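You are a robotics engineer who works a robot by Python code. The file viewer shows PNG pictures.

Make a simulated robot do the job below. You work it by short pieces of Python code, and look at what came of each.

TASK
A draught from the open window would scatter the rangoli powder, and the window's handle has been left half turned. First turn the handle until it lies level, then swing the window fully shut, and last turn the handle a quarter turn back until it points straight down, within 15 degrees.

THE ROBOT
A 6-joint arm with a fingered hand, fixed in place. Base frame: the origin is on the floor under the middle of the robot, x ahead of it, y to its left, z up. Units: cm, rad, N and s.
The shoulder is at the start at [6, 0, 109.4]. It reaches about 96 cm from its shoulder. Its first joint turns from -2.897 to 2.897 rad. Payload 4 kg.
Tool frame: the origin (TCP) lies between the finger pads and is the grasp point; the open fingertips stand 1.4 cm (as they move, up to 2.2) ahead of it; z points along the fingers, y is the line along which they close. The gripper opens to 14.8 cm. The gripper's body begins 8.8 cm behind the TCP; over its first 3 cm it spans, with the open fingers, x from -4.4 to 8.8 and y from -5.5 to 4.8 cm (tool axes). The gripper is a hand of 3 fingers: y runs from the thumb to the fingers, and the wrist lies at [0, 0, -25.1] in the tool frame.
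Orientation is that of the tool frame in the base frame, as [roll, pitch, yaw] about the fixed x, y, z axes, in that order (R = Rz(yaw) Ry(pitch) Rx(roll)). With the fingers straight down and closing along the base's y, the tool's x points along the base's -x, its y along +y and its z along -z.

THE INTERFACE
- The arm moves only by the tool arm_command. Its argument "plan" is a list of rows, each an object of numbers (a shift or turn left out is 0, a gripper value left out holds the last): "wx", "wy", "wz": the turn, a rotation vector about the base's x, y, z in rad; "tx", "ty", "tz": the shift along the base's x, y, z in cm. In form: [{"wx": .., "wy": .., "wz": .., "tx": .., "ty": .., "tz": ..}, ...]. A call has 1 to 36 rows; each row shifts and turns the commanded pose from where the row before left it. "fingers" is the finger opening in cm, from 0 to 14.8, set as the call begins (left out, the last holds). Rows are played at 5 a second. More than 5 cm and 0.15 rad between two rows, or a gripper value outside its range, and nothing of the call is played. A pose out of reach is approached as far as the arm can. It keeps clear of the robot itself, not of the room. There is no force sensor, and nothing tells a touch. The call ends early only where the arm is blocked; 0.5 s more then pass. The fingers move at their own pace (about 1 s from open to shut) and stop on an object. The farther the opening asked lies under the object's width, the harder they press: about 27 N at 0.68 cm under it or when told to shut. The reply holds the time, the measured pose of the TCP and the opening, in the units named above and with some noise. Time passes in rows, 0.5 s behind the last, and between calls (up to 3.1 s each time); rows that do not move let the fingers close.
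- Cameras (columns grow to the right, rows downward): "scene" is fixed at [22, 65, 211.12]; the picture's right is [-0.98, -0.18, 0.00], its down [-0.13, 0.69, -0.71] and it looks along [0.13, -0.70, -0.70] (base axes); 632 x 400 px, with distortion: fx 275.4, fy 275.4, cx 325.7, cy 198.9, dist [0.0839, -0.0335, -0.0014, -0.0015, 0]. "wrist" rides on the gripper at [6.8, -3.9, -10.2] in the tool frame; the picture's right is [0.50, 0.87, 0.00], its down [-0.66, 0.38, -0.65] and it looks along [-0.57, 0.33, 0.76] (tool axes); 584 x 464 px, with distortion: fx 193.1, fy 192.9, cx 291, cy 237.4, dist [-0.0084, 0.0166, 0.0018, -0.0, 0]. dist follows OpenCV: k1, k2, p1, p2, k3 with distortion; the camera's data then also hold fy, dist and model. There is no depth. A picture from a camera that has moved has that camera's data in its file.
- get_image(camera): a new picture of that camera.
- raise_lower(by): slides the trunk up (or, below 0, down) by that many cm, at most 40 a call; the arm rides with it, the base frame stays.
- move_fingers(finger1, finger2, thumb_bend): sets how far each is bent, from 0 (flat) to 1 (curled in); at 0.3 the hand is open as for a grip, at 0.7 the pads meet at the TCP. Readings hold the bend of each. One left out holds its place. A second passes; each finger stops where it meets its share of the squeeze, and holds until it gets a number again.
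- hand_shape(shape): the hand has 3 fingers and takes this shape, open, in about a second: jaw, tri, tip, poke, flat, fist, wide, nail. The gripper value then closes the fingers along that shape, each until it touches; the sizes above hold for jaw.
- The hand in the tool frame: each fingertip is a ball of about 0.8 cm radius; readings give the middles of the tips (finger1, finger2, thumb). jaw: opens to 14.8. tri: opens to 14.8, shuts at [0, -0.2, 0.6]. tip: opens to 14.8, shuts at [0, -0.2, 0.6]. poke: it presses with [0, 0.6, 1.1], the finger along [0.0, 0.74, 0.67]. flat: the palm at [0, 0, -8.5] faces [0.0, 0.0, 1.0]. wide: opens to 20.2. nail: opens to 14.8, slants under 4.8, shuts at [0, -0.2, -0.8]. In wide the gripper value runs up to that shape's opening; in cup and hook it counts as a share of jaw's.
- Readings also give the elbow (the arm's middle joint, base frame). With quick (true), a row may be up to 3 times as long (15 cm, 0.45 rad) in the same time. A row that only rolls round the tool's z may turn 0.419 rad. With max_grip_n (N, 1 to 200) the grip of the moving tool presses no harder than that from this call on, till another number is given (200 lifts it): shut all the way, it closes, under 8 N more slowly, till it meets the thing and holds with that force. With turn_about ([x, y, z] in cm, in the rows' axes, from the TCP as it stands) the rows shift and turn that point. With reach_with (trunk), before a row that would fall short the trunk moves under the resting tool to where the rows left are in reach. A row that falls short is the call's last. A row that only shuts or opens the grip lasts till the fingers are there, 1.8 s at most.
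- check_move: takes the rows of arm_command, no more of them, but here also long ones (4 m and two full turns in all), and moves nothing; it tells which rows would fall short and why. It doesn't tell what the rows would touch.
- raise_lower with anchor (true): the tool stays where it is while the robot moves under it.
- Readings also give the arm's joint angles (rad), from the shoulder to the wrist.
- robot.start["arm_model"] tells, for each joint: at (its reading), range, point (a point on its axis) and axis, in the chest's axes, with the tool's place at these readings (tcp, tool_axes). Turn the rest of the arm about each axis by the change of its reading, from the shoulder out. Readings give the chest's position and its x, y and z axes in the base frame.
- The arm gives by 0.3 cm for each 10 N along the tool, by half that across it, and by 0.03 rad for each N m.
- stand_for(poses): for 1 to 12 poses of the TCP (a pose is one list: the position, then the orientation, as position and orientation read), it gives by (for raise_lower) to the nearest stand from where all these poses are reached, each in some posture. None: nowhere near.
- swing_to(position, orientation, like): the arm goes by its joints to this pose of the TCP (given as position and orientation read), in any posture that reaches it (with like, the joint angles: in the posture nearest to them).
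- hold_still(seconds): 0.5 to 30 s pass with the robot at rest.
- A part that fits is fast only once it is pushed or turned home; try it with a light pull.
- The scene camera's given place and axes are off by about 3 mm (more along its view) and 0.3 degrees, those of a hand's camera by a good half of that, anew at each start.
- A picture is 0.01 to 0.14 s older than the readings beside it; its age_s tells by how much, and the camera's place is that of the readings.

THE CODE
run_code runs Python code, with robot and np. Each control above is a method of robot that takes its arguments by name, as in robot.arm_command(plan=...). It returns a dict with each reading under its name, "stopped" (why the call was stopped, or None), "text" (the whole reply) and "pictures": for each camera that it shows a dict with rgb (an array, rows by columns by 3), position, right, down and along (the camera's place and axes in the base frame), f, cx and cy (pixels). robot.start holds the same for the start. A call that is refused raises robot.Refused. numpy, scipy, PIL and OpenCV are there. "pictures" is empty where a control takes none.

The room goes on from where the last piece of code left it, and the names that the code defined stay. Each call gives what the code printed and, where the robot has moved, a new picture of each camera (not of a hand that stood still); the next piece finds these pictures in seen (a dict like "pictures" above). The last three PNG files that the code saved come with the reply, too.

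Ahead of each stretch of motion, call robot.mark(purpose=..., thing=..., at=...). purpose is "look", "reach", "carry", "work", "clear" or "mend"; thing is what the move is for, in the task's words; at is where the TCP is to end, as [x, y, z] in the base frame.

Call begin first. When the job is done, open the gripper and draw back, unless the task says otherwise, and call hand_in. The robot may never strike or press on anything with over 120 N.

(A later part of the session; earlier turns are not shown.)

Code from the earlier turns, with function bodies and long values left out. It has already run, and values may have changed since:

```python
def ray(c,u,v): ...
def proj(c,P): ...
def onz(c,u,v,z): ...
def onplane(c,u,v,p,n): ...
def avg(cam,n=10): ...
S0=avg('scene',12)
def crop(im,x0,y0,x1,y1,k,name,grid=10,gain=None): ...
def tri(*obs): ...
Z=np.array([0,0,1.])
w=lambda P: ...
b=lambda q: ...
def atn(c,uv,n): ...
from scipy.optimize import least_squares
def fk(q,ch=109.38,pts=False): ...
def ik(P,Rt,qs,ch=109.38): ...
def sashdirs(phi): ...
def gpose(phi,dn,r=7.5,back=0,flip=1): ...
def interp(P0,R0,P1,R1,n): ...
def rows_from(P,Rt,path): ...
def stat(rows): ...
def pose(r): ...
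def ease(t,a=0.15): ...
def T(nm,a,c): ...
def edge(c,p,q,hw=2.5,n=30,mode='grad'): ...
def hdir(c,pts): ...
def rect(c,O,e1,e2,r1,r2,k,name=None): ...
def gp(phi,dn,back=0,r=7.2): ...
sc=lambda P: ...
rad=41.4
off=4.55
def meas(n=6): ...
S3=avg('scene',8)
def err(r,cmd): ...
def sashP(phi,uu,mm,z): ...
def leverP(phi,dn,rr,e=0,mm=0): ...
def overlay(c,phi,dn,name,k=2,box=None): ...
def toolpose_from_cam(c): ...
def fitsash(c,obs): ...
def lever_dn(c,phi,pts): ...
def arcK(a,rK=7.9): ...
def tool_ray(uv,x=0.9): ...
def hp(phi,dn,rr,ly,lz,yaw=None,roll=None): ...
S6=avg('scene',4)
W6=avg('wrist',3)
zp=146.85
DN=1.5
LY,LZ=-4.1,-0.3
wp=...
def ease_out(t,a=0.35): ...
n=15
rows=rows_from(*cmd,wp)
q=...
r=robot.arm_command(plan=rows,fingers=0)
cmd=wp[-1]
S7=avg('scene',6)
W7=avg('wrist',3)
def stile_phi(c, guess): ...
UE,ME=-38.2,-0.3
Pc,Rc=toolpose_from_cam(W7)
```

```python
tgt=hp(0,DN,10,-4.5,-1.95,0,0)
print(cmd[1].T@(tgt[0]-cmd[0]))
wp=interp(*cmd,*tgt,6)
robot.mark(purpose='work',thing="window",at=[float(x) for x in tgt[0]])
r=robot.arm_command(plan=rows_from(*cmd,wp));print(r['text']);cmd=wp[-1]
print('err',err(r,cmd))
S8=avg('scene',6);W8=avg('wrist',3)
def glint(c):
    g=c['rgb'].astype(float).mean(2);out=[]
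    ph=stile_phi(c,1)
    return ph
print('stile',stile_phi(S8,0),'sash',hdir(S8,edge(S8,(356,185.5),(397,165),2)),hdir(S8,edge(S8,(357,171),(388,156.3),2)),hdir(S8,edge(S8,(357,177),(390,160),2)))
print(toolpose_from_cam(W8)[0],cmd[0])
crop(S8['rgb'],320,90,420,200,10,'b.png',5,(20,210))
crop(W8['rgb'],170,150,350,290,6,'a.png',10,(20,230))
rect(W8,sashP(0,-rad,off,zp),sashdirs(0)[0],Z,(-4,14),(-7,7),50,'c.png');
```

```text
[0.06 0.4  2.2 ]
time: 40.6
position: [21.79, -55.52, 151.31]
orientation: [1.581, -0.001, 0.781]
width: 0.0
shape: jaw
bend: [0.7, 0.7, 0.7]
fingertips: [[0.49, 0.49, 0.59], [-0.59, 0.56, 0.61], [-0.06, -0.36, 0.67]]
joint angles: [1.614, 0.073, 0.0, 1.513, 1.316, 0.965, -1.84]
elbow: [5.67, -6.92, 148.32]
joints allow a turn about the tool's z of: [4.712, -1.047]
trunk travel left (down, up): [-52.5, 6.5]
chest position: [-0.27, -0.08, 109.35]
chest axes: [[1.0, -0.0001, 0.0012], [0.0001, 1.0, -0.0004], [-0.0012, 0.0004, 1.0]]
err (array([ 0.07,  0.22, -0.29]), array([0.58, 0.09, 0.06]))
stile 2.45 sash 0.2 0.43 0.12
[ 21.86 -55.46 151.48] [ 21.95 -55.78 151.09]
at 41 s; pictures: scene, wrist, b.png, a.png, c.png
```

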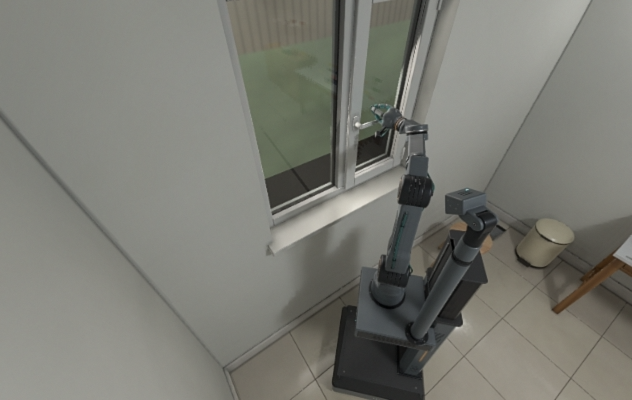

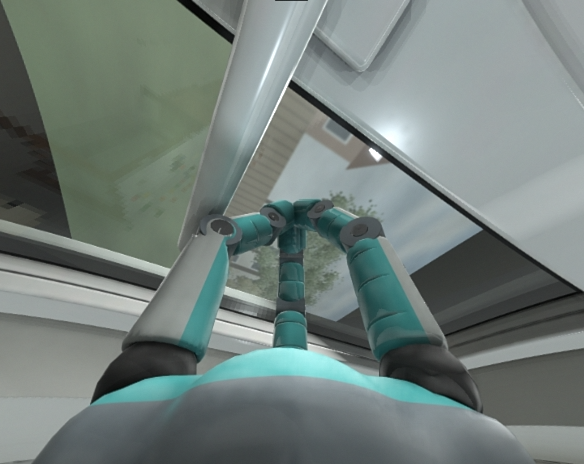

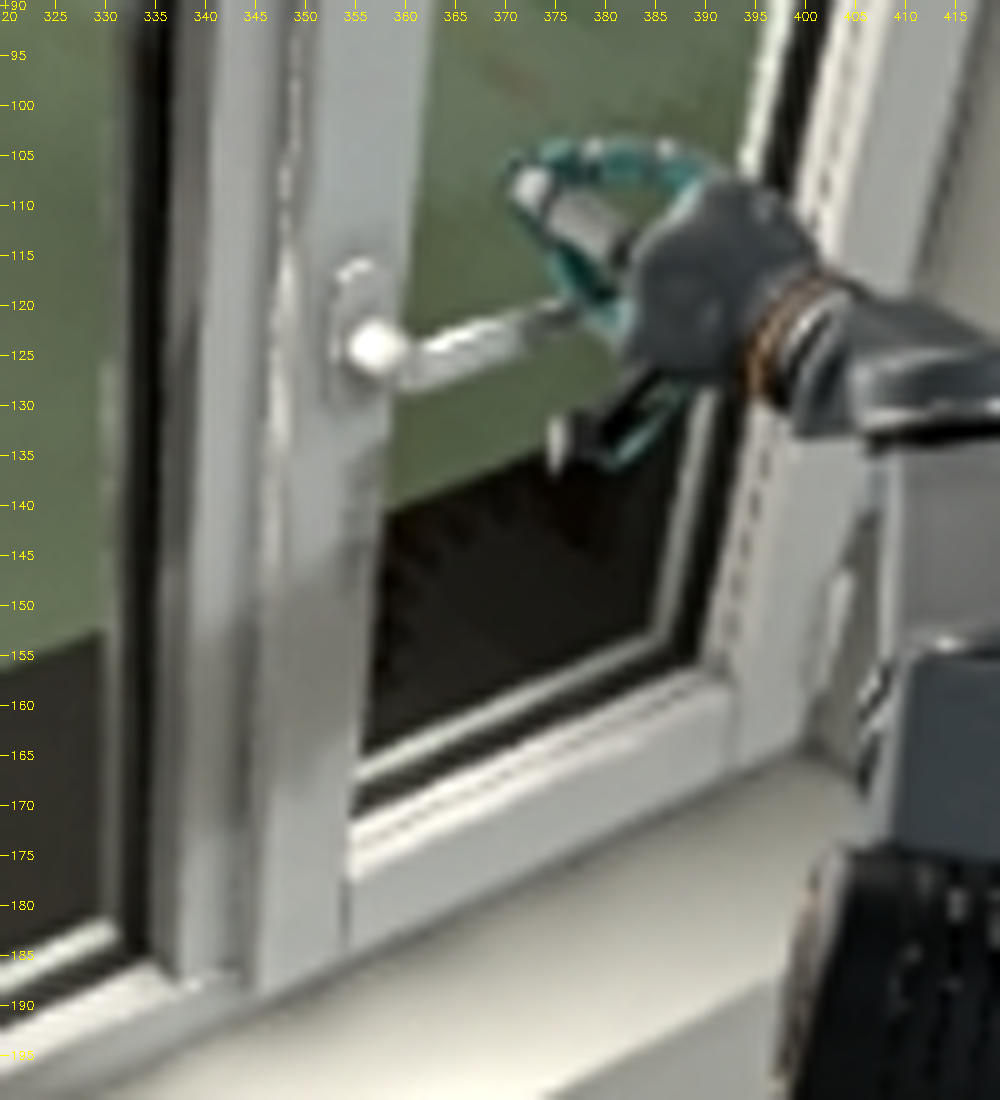

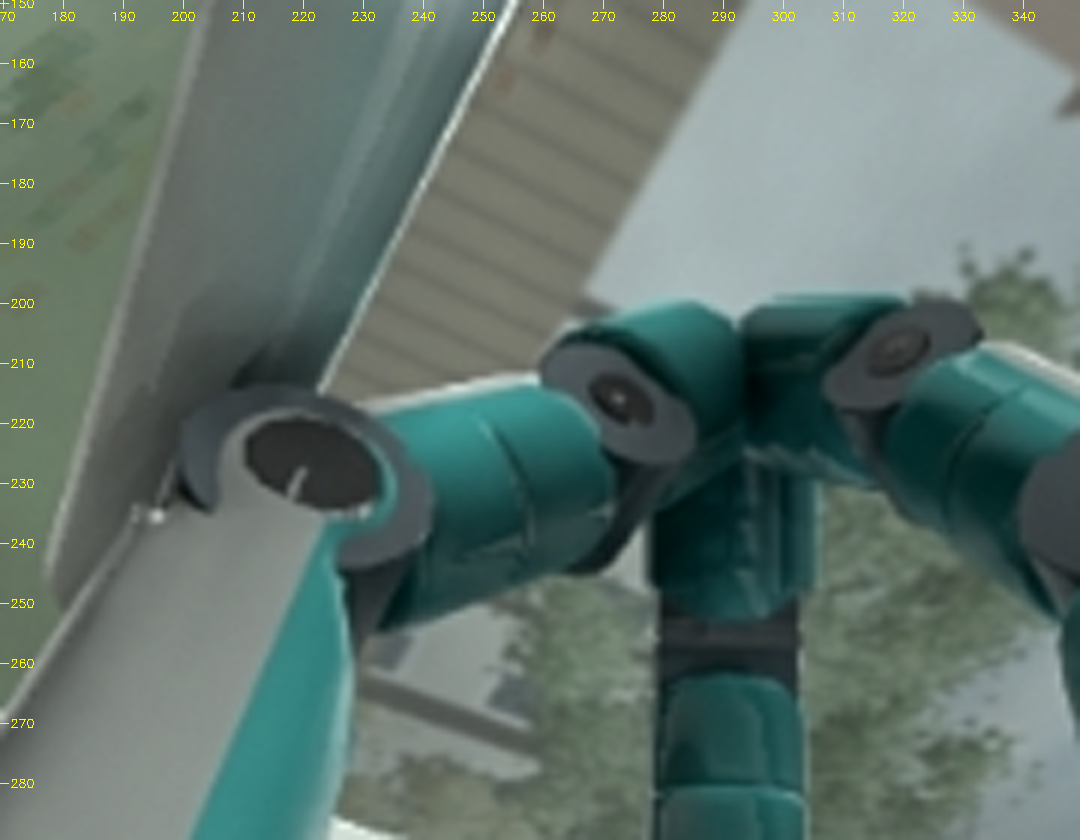

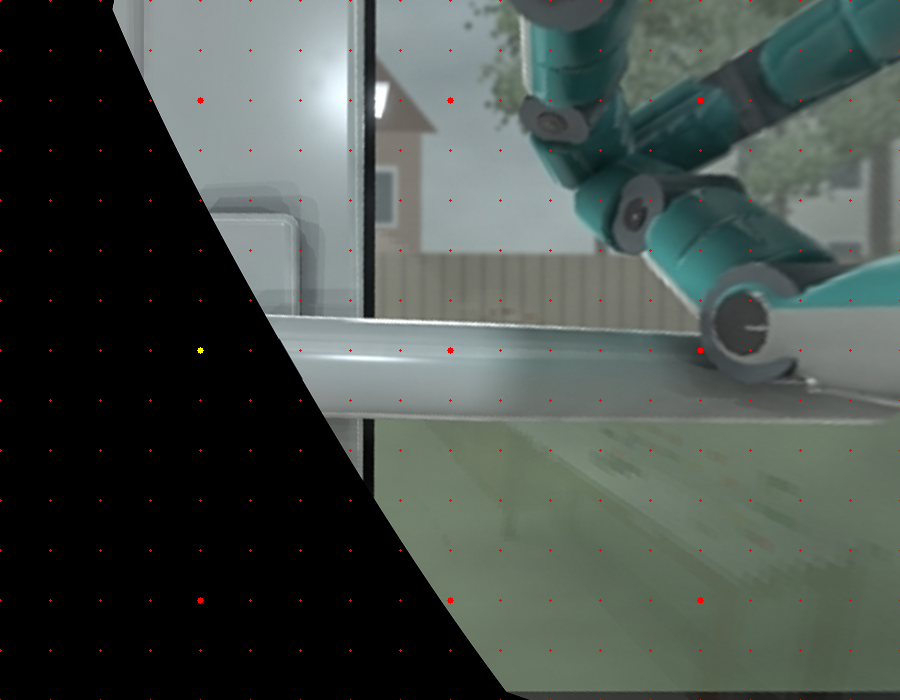

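```python
LY,LZ=-4.5,-2.35
wp=[hp(0,DN+d,10,LY,lz,0,d) for d,lz in [(0.7,-2.1),(2,-2.25),(4.5,LZ),(8,LZ),(12,LZ),(16,LZ),(20,LZ),(23,LZ)]]
rows=rows_from(*cmd,wp);print(stat(rows))
robot.mark(purpose='work',thing="window's handle",at=[float(x) for x in hp(0,90,10,LY,LZ)[0]])
r=robot.arm_command(plan=rows);print(r['text']);cmd=wp[-1]
print('err',err(r,cmd))
S9=avg('scene',4);W9=avg('wrist',2)
def sashang(c): return hdir(c,edge(c,(356,185.5),(397,165),2)),hdir(c,edge(c,(357,171),(388,156.3),2)),hdir(c,edge(c,(357,177),(390,160),2))
print('sash',sashang(S9))
crop(S9['rgb'],320,90,420,200,10,'b.png',5,(20,210))
rect(W9,sashP(0,-rad,off,zp),sashdirs(0)[0],Z,(-4,14),(-10,4),50,'c.png');
```

```text
(8, np.float64(0.7578707548355701), np.float64(0.0698131700797732))
time: 42.7
position: [20.98, -55.92, 147.85]
orientation: [1.603, -0.394, 0.77]
width: 0.0
shape: jaw
bend: [0.69, 0.69, 0.7]
fingertips: [[0.5, 0.95, 0.69], [-0.65, 0.84, 0.65], [-0.03, 0.13, 0.44]]
joint angles: [1.628, 0.087, 0.0, 1.588, 1.356, 0.983, -1.548]
elbow: [5.43, -7.23, 147.68]
joints allow a turn about the tool's z of: [4.538, -1.396]
trunk travel left (down, up): [-52.5, 6.5]
chest position: [-0.34, 0.19, 109.37]
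chest axes: [[1.0, -0.0002, 0.0036], [0.0002, 1.0, -0.0018], [-0.0036, 0.0018, 1.0]]
err (array([ 0.46,  0.9 , -0.98]), array([ 1.64, -0.51, -0.42]))
sash (np.float64(0.3), np.float64(0.51), np.float64(-0.14))
at 46 s; pictures: scene, wrist, b.png, c.png
```

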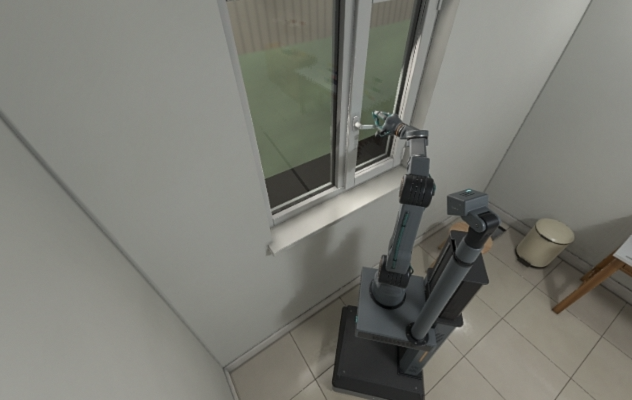

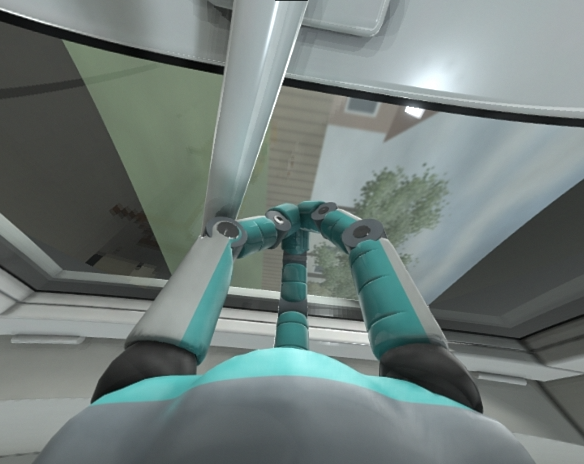

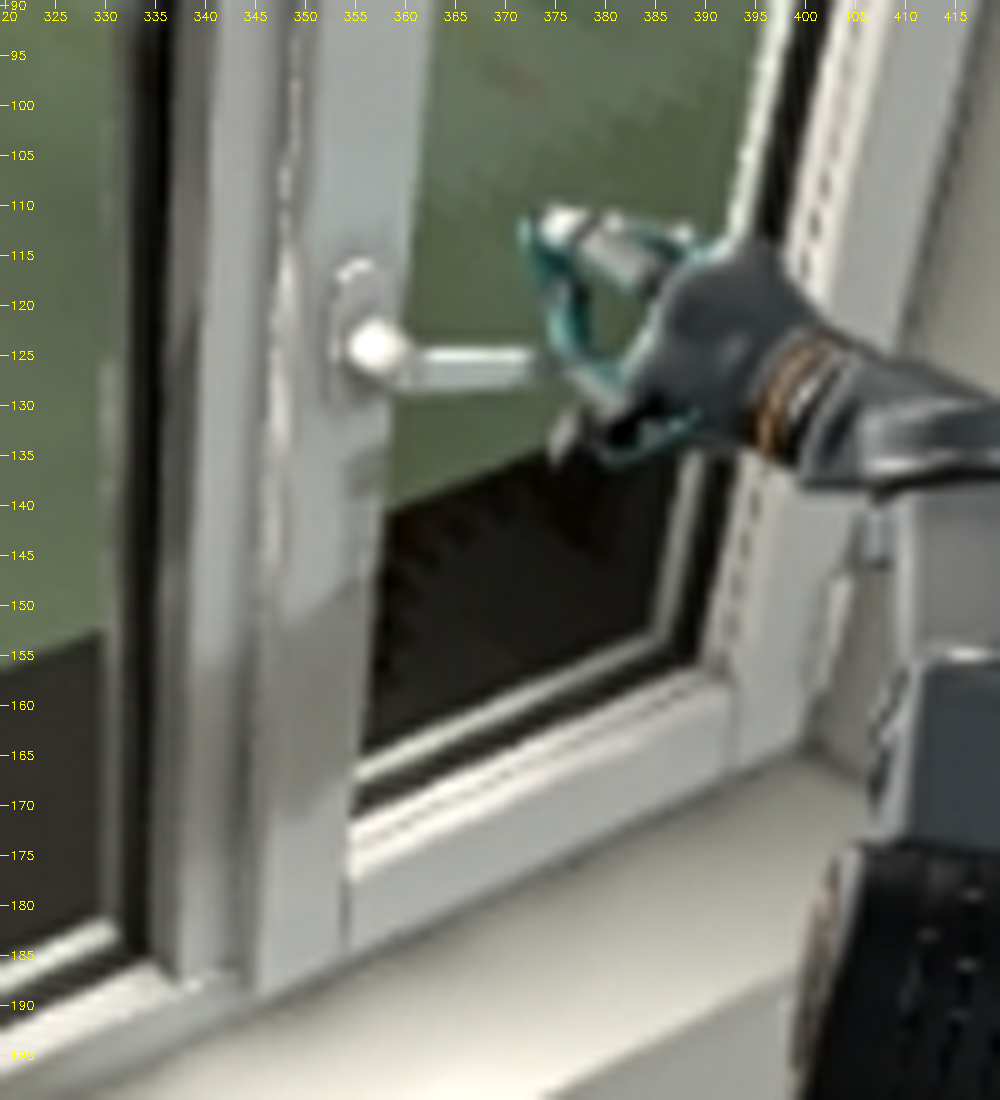

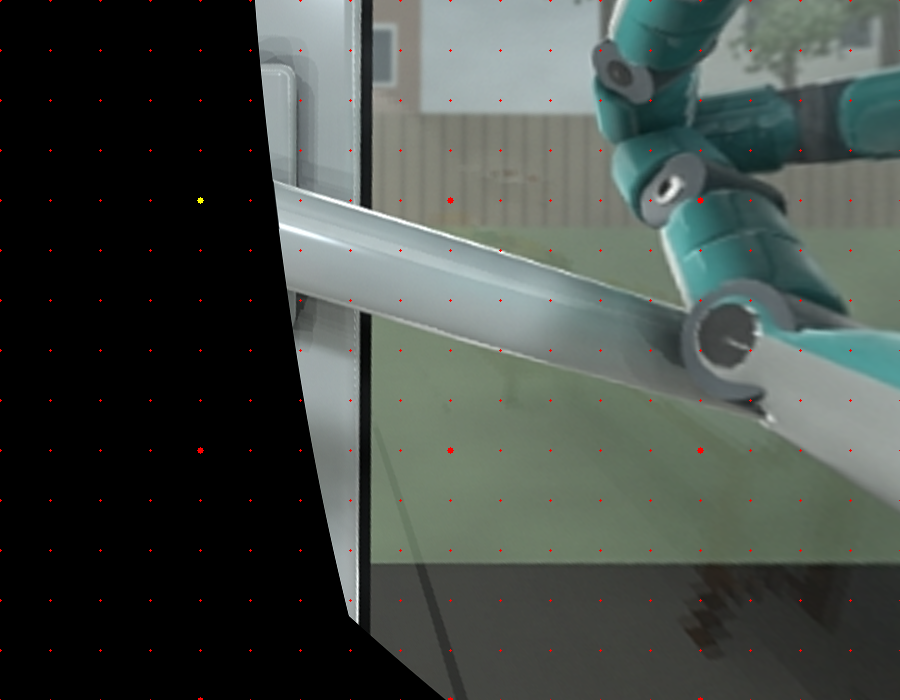

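```python
wp=[hp(0,DN+d,10,LY,LZ,0,d-0) for d in (26,29.5,33,36)]
r=robot.arm_command(plan=rows_from(*cmd,wp));print(r['text']);cmd=wp[-1]
print('err',err(r,cmd))
S10=avg('scene',3);W10=avg('wrist',2)
print('sash',sashang(S10))
rect(W10,sashP(0,-rad,off,zp),sashdirs(0)[0],Z,(-4,14),(-10,4),50,'c.png');
```

```text
time: 49.6
position: [20.95, -55.96, 145.4]
orientation: [1.603, -0.626, 0.772]
width: 0.0
shape: jaw
bend: [0.69, 0.69, 0.7]
fingertips: [[0.5, 0.95, 0.69], [-0.65, 0.84, 0.65], [-0.03, 0.13, 0.44]]
joint angles: [1.63, 0.089, 0.0, 1.667, 1.424, 1.004, -1.435]
elbow: [5.6, -7.25, 148.29]
joints allow a turn about the tool's z of: [4.538, -1.396]
trunk travel left (down, up): [-52.5, 6.5]
chest position: [-0.49, 0.12, 109.41]
chest axes: [[1.0, -0.0002, 0.0042], [0.0002, 1.0, -0.0014], [-0.0042, 0.0014, 1.0]]
err (array([ 0.38,  0.96, -0.97]), array([ 1.59, -0.35, -0.13]))
sash (np.float64(0.17), np.float64(0.36), np.float64(0.08))
at 53 s; pictures: scene, wrist, c.png
```

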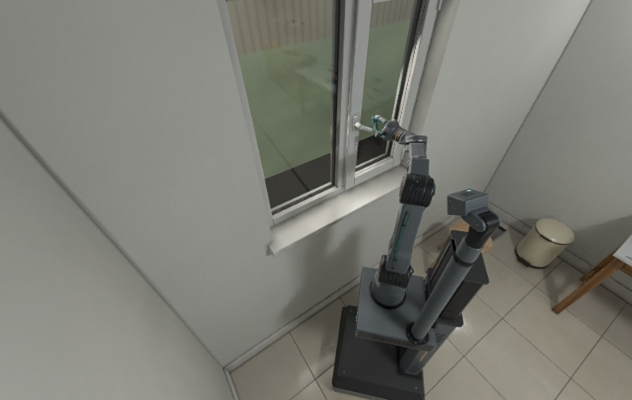

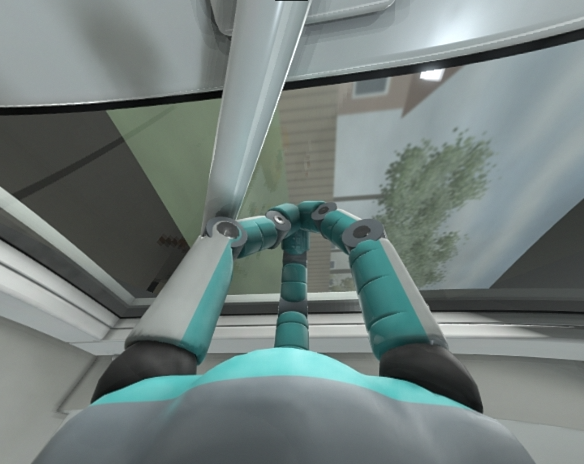

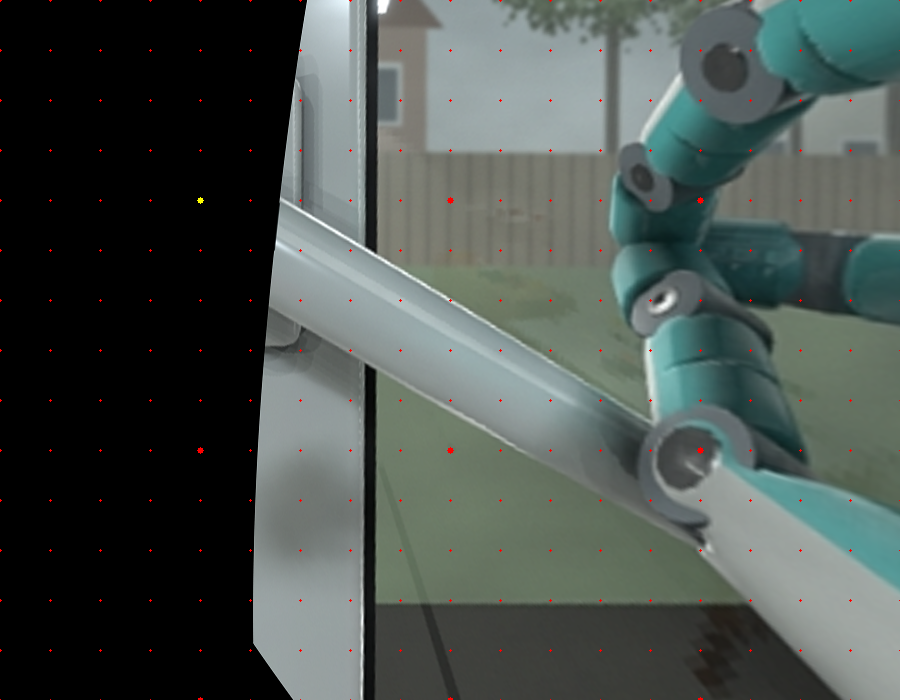

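```python
wp=[hp(0,DN+d,10,LY,LZ,0,d) for d in (39,43,47.5,52,55)]
r=robot.arm_command(plan=rows_from(*cmd,wp));cmd=wp[-1];e=err(r,cmd);print(r['stopped'],e,r['fingertips'])
if r['stopped'] is None and e[0][1]<1.5 and e[0][2]>-1.6:
    wp=[hp(0,DN+d,10,LY,LZ,0,d) for d in (58,62,67,72,77,82,86,89,91)]
    r=robot.arm_command(plan=rows_from(*cmd,wp));cmd=wp[-1]
print(r['text']);print('err',err(r,cmd))
S11=avg('scene',4);W11=avg('wrist',2)
print('sash',sashang(S11))
crop(S11['rgb'],320,90,420,200,10,'b.png',5,(20,210))
rect(W11,sashP(0,-rad,off,zp),sashdirs(0)[0],Z,(-7,10),(-15,2),50,'c.png');
```

```text
None (array([ 0.32,  0.97, -0.98]), array([ 1.8 , -0.11,  0.18])) [[0.5, 0.95, 0.69], [-0.65, 0.84, 0.65], [-0.03, 0.13, 0.44]]
time: 58.6
position: [25.19, -51.81, 137.22]
orientation: [-1.765, -1.539, -2.132]
width: 0.0
shape: jaw
bend: [0.69, 0.69, 0.7]
fingertips: [[0.5, 0.95, 0.69], [-0.65, 0.84, 0.65], [-0.03, 0.13, 0.44]]
joint angles: [1.522, 0.037, 0.0, 2.011, 1.731, 1.019, -0.878]
elbow: [6.12, -5.08, 148.3]
joints allow a turn about the tool's z of: [3.84, -2.094]
trunk travel left (down, up): [-52.5, 6.5]
chest position: [-0.56, -0.01, 109.28]
chest axes: [[1.0, -0.0002, 0.0058], [0.0002, 1.0, -0.0001], [-0.0058, 0.0001, 1.0]]
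err (array([ 0.45,  0.83, -0.94]), array([ 2.05, -0.4 ,  0.78]))
sash (np.float64(0.18), np.float64(-0.34), np.float64(-0.03))
at 62 s; pictures: scene, wrist, b.png, c.png
```

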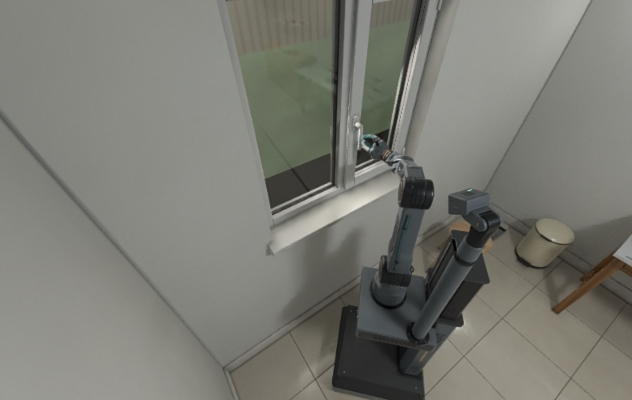

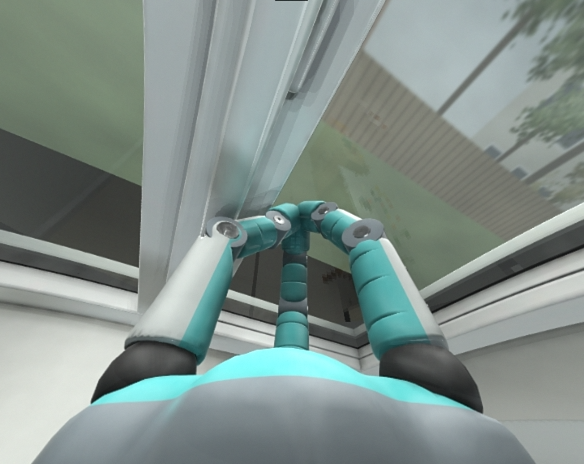

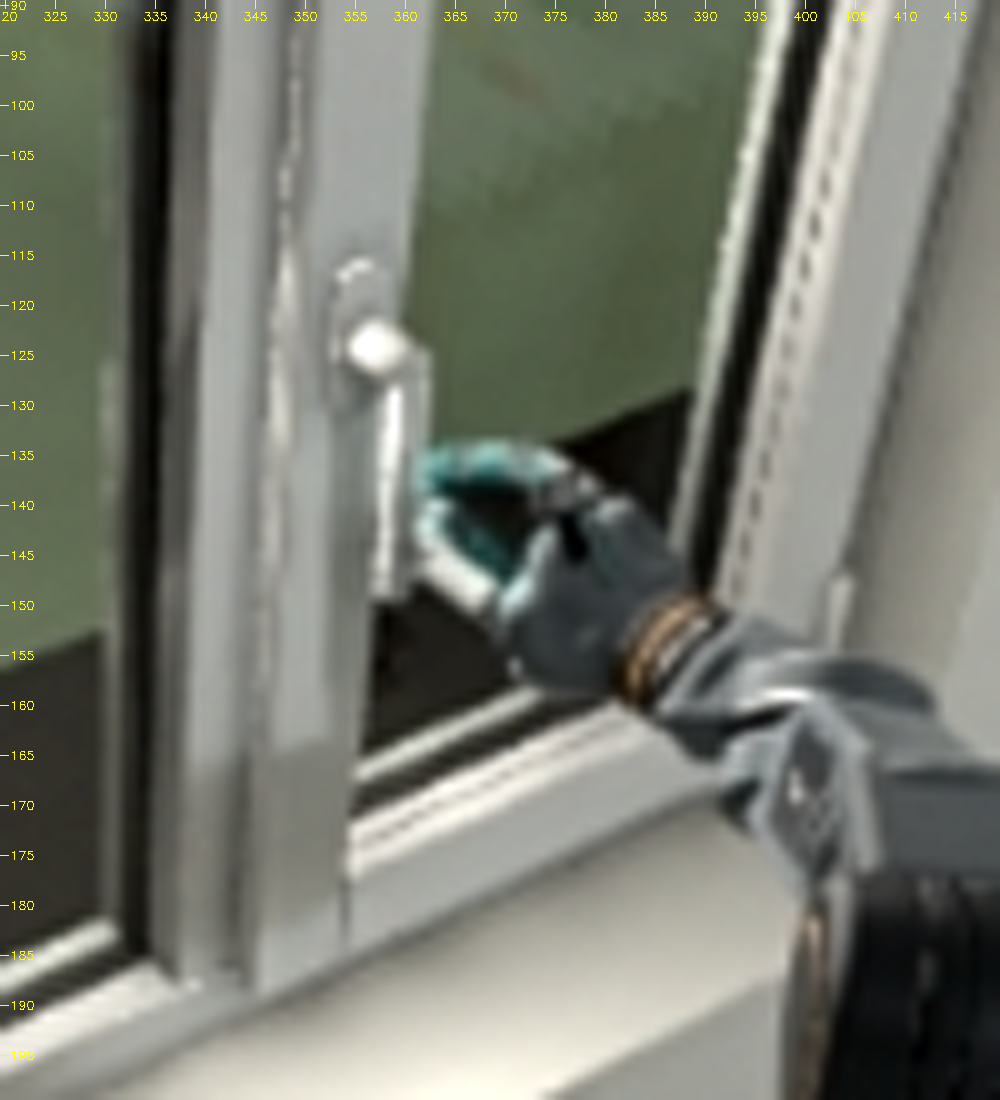

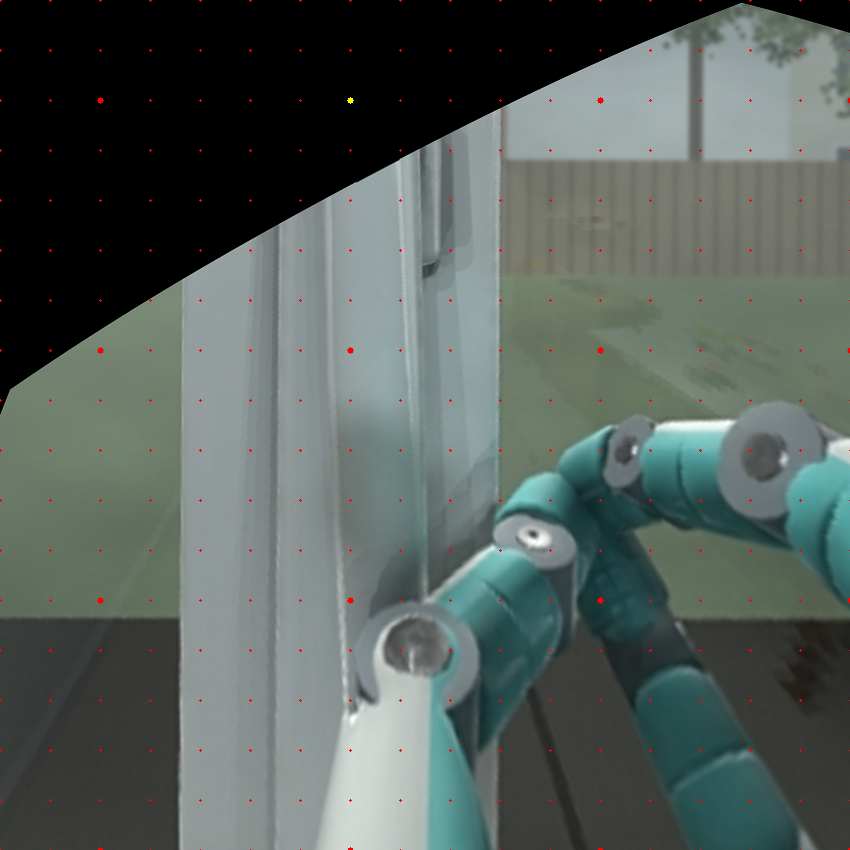

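```python
P,Rt=cmd
off_=lambda y,z:(P+Rt@np.array([0,y,z]),Rt)
wp=[off_(0.6,-0.6),off_(1.4,-1.6),off_(2.0,-3.2),off_(2.4,-5.2),off_(2.6,-7.0)]
wp2=[off_(2.8,-8.5),off_(3,-10.5),off_(3.2,-12.5),off_(3.3,-14.2),off_(3.3,-15)]
print(robot.check_move(plan=rows_from(*cmd,wp+wp2))['text'])
robot.mark(purpose='clear',thing="window's handle",at=[float(x) for x in wp2[-1][0]])
r=robot.arm_command(plan=rows_from(*cmd,wp));cmd=wp[-1];print(r['stopped'],err(r,cmd))
if r['stopped'] is None:
    r=robot.arm_command(plan=rows_from(*cmd,wp2),fingers=14.8);cmd=wp2[-1]
print(r['text'])
S12=avg('scene',8);W12=avg('wrist',4)
print('sash',sashang(S12))
d=np.abs(S12['rgb'].astype(int)-S11['rgb']).mean(2)
crop(S12['rgb'],320,90,420,200,10,'b.png',5,(20,210))
rect(W12,sashP(0,-rad,off,zp),sashdirs(0)[0],Z,(-9,10),(-16,5),45,'c.png');
```

```text
every row is in reach
fingertips at the last pose, as now bent (base frame): [[13.5, -44.6, 137.3], [13.6, -44.5, 136.2], [13.9, -43.9, 136.8]]
None (array([ 0.26, -0.21,  0.21]), array([ 0.05,  0.07, -0.04]))
time: 67.7
position: [13.79, -43.56, 136.97]
orientation: [-1.521, -1.554, -2.411]
width: 14.75
shape: jaw
bend: [0.3, 0.3, 0.3]
fingertips: [[7.06, 4.12, 0.64], [-7.13, 4.06, 0.61], [-0.02, -8.18, 0.62]]
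joint angles: [1.936, -0.134, 0.0, 2.211, 1.379, 1.426, -0.937]
elbow: [6.56, 1.35, 148.83]
joints allow a turn about the tool's z of: [3.84, -1.92]
trunk travel left (down, up): [-52.5, 6.5]
chest position: [-0.17, 0.07, 109.37]
chest axes: [[1.0, 0.0, 0.0006], [0.0, 1.0, -0.0001], [-0.0006, 0.0001, 1.0]]
sash (np.float64(0.08), np.float64(0.46), np.float64(0.01))
at 68 s; pictures: scene, wrist, b.png, c.png
```

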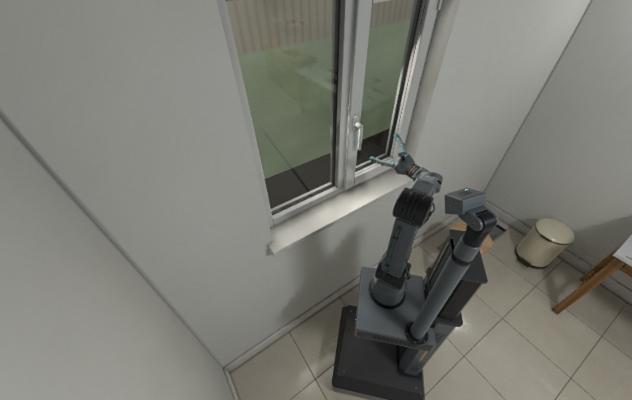

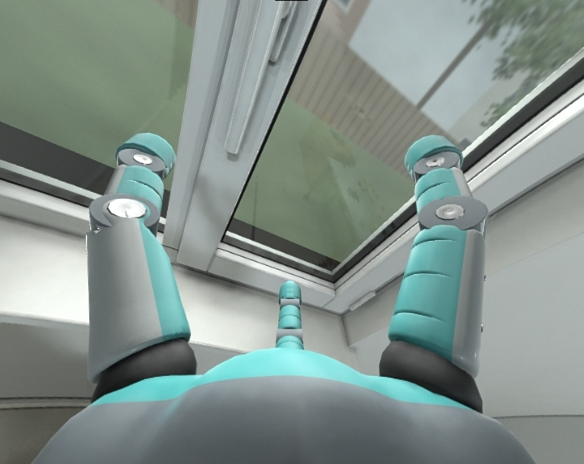

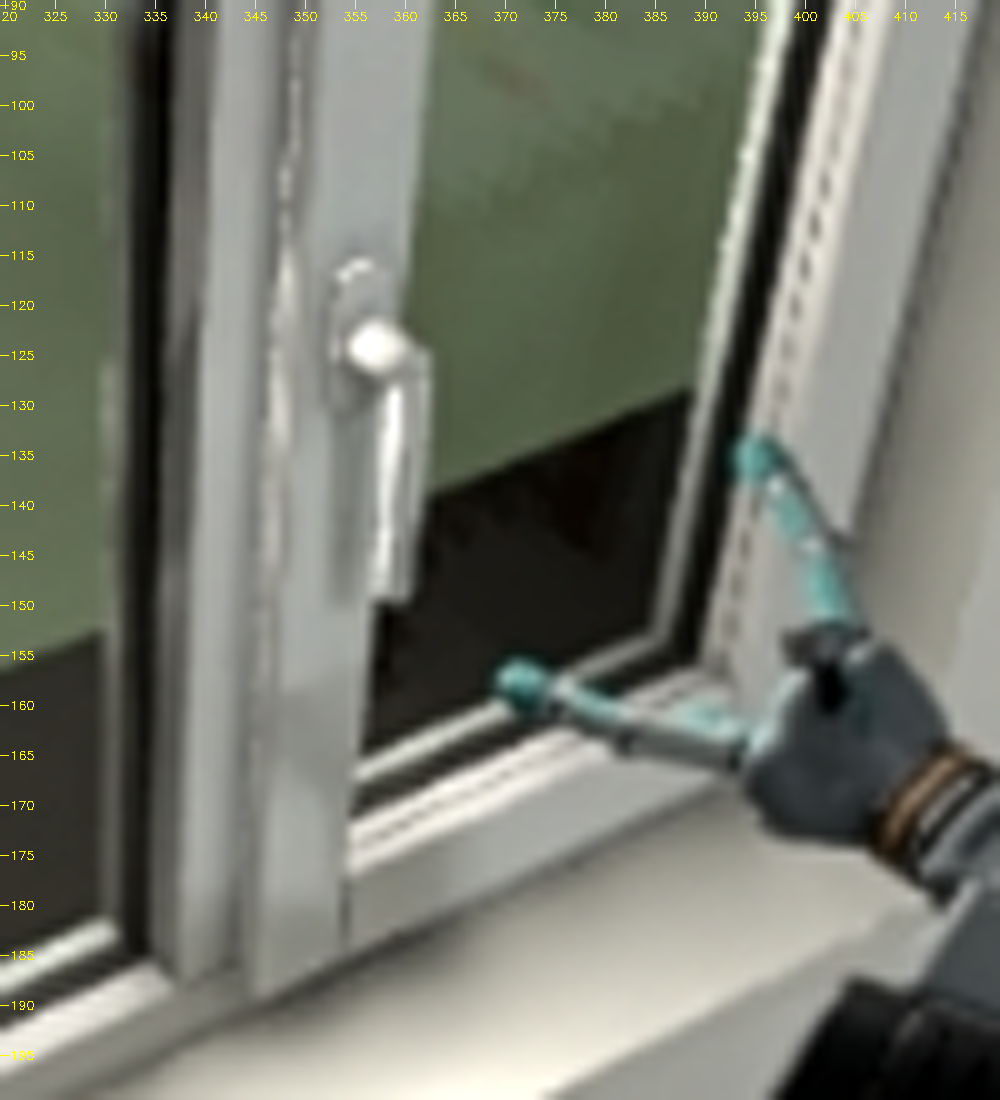

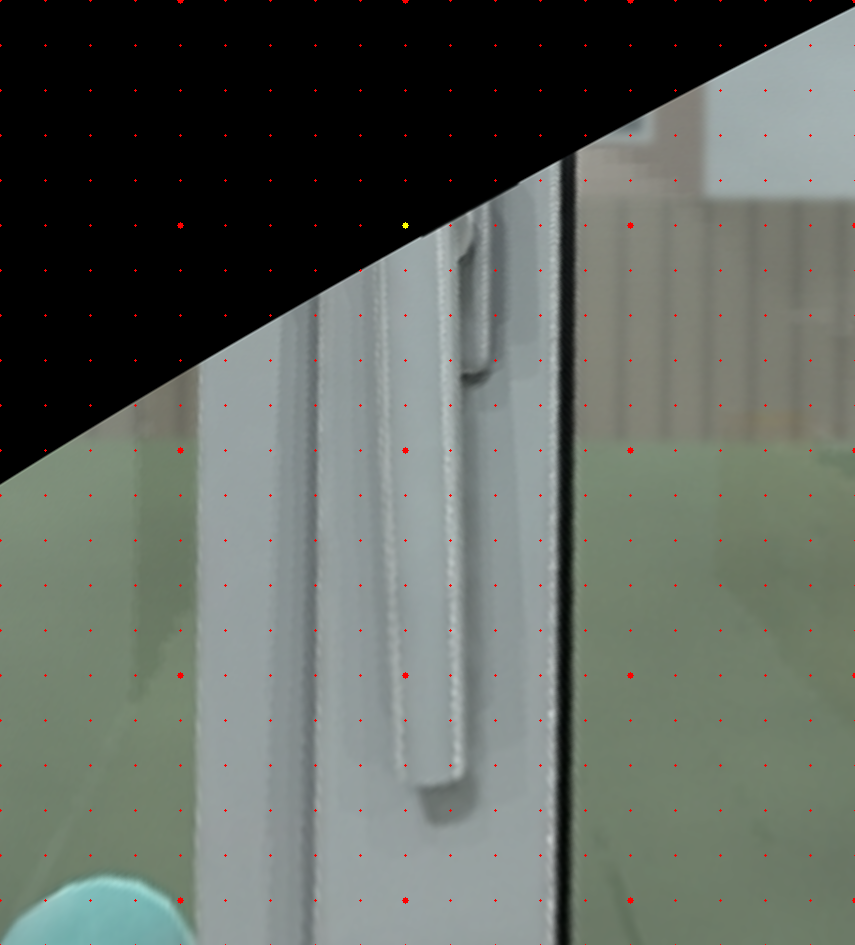

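Request:
hand_in()

```text
Handed in.
```

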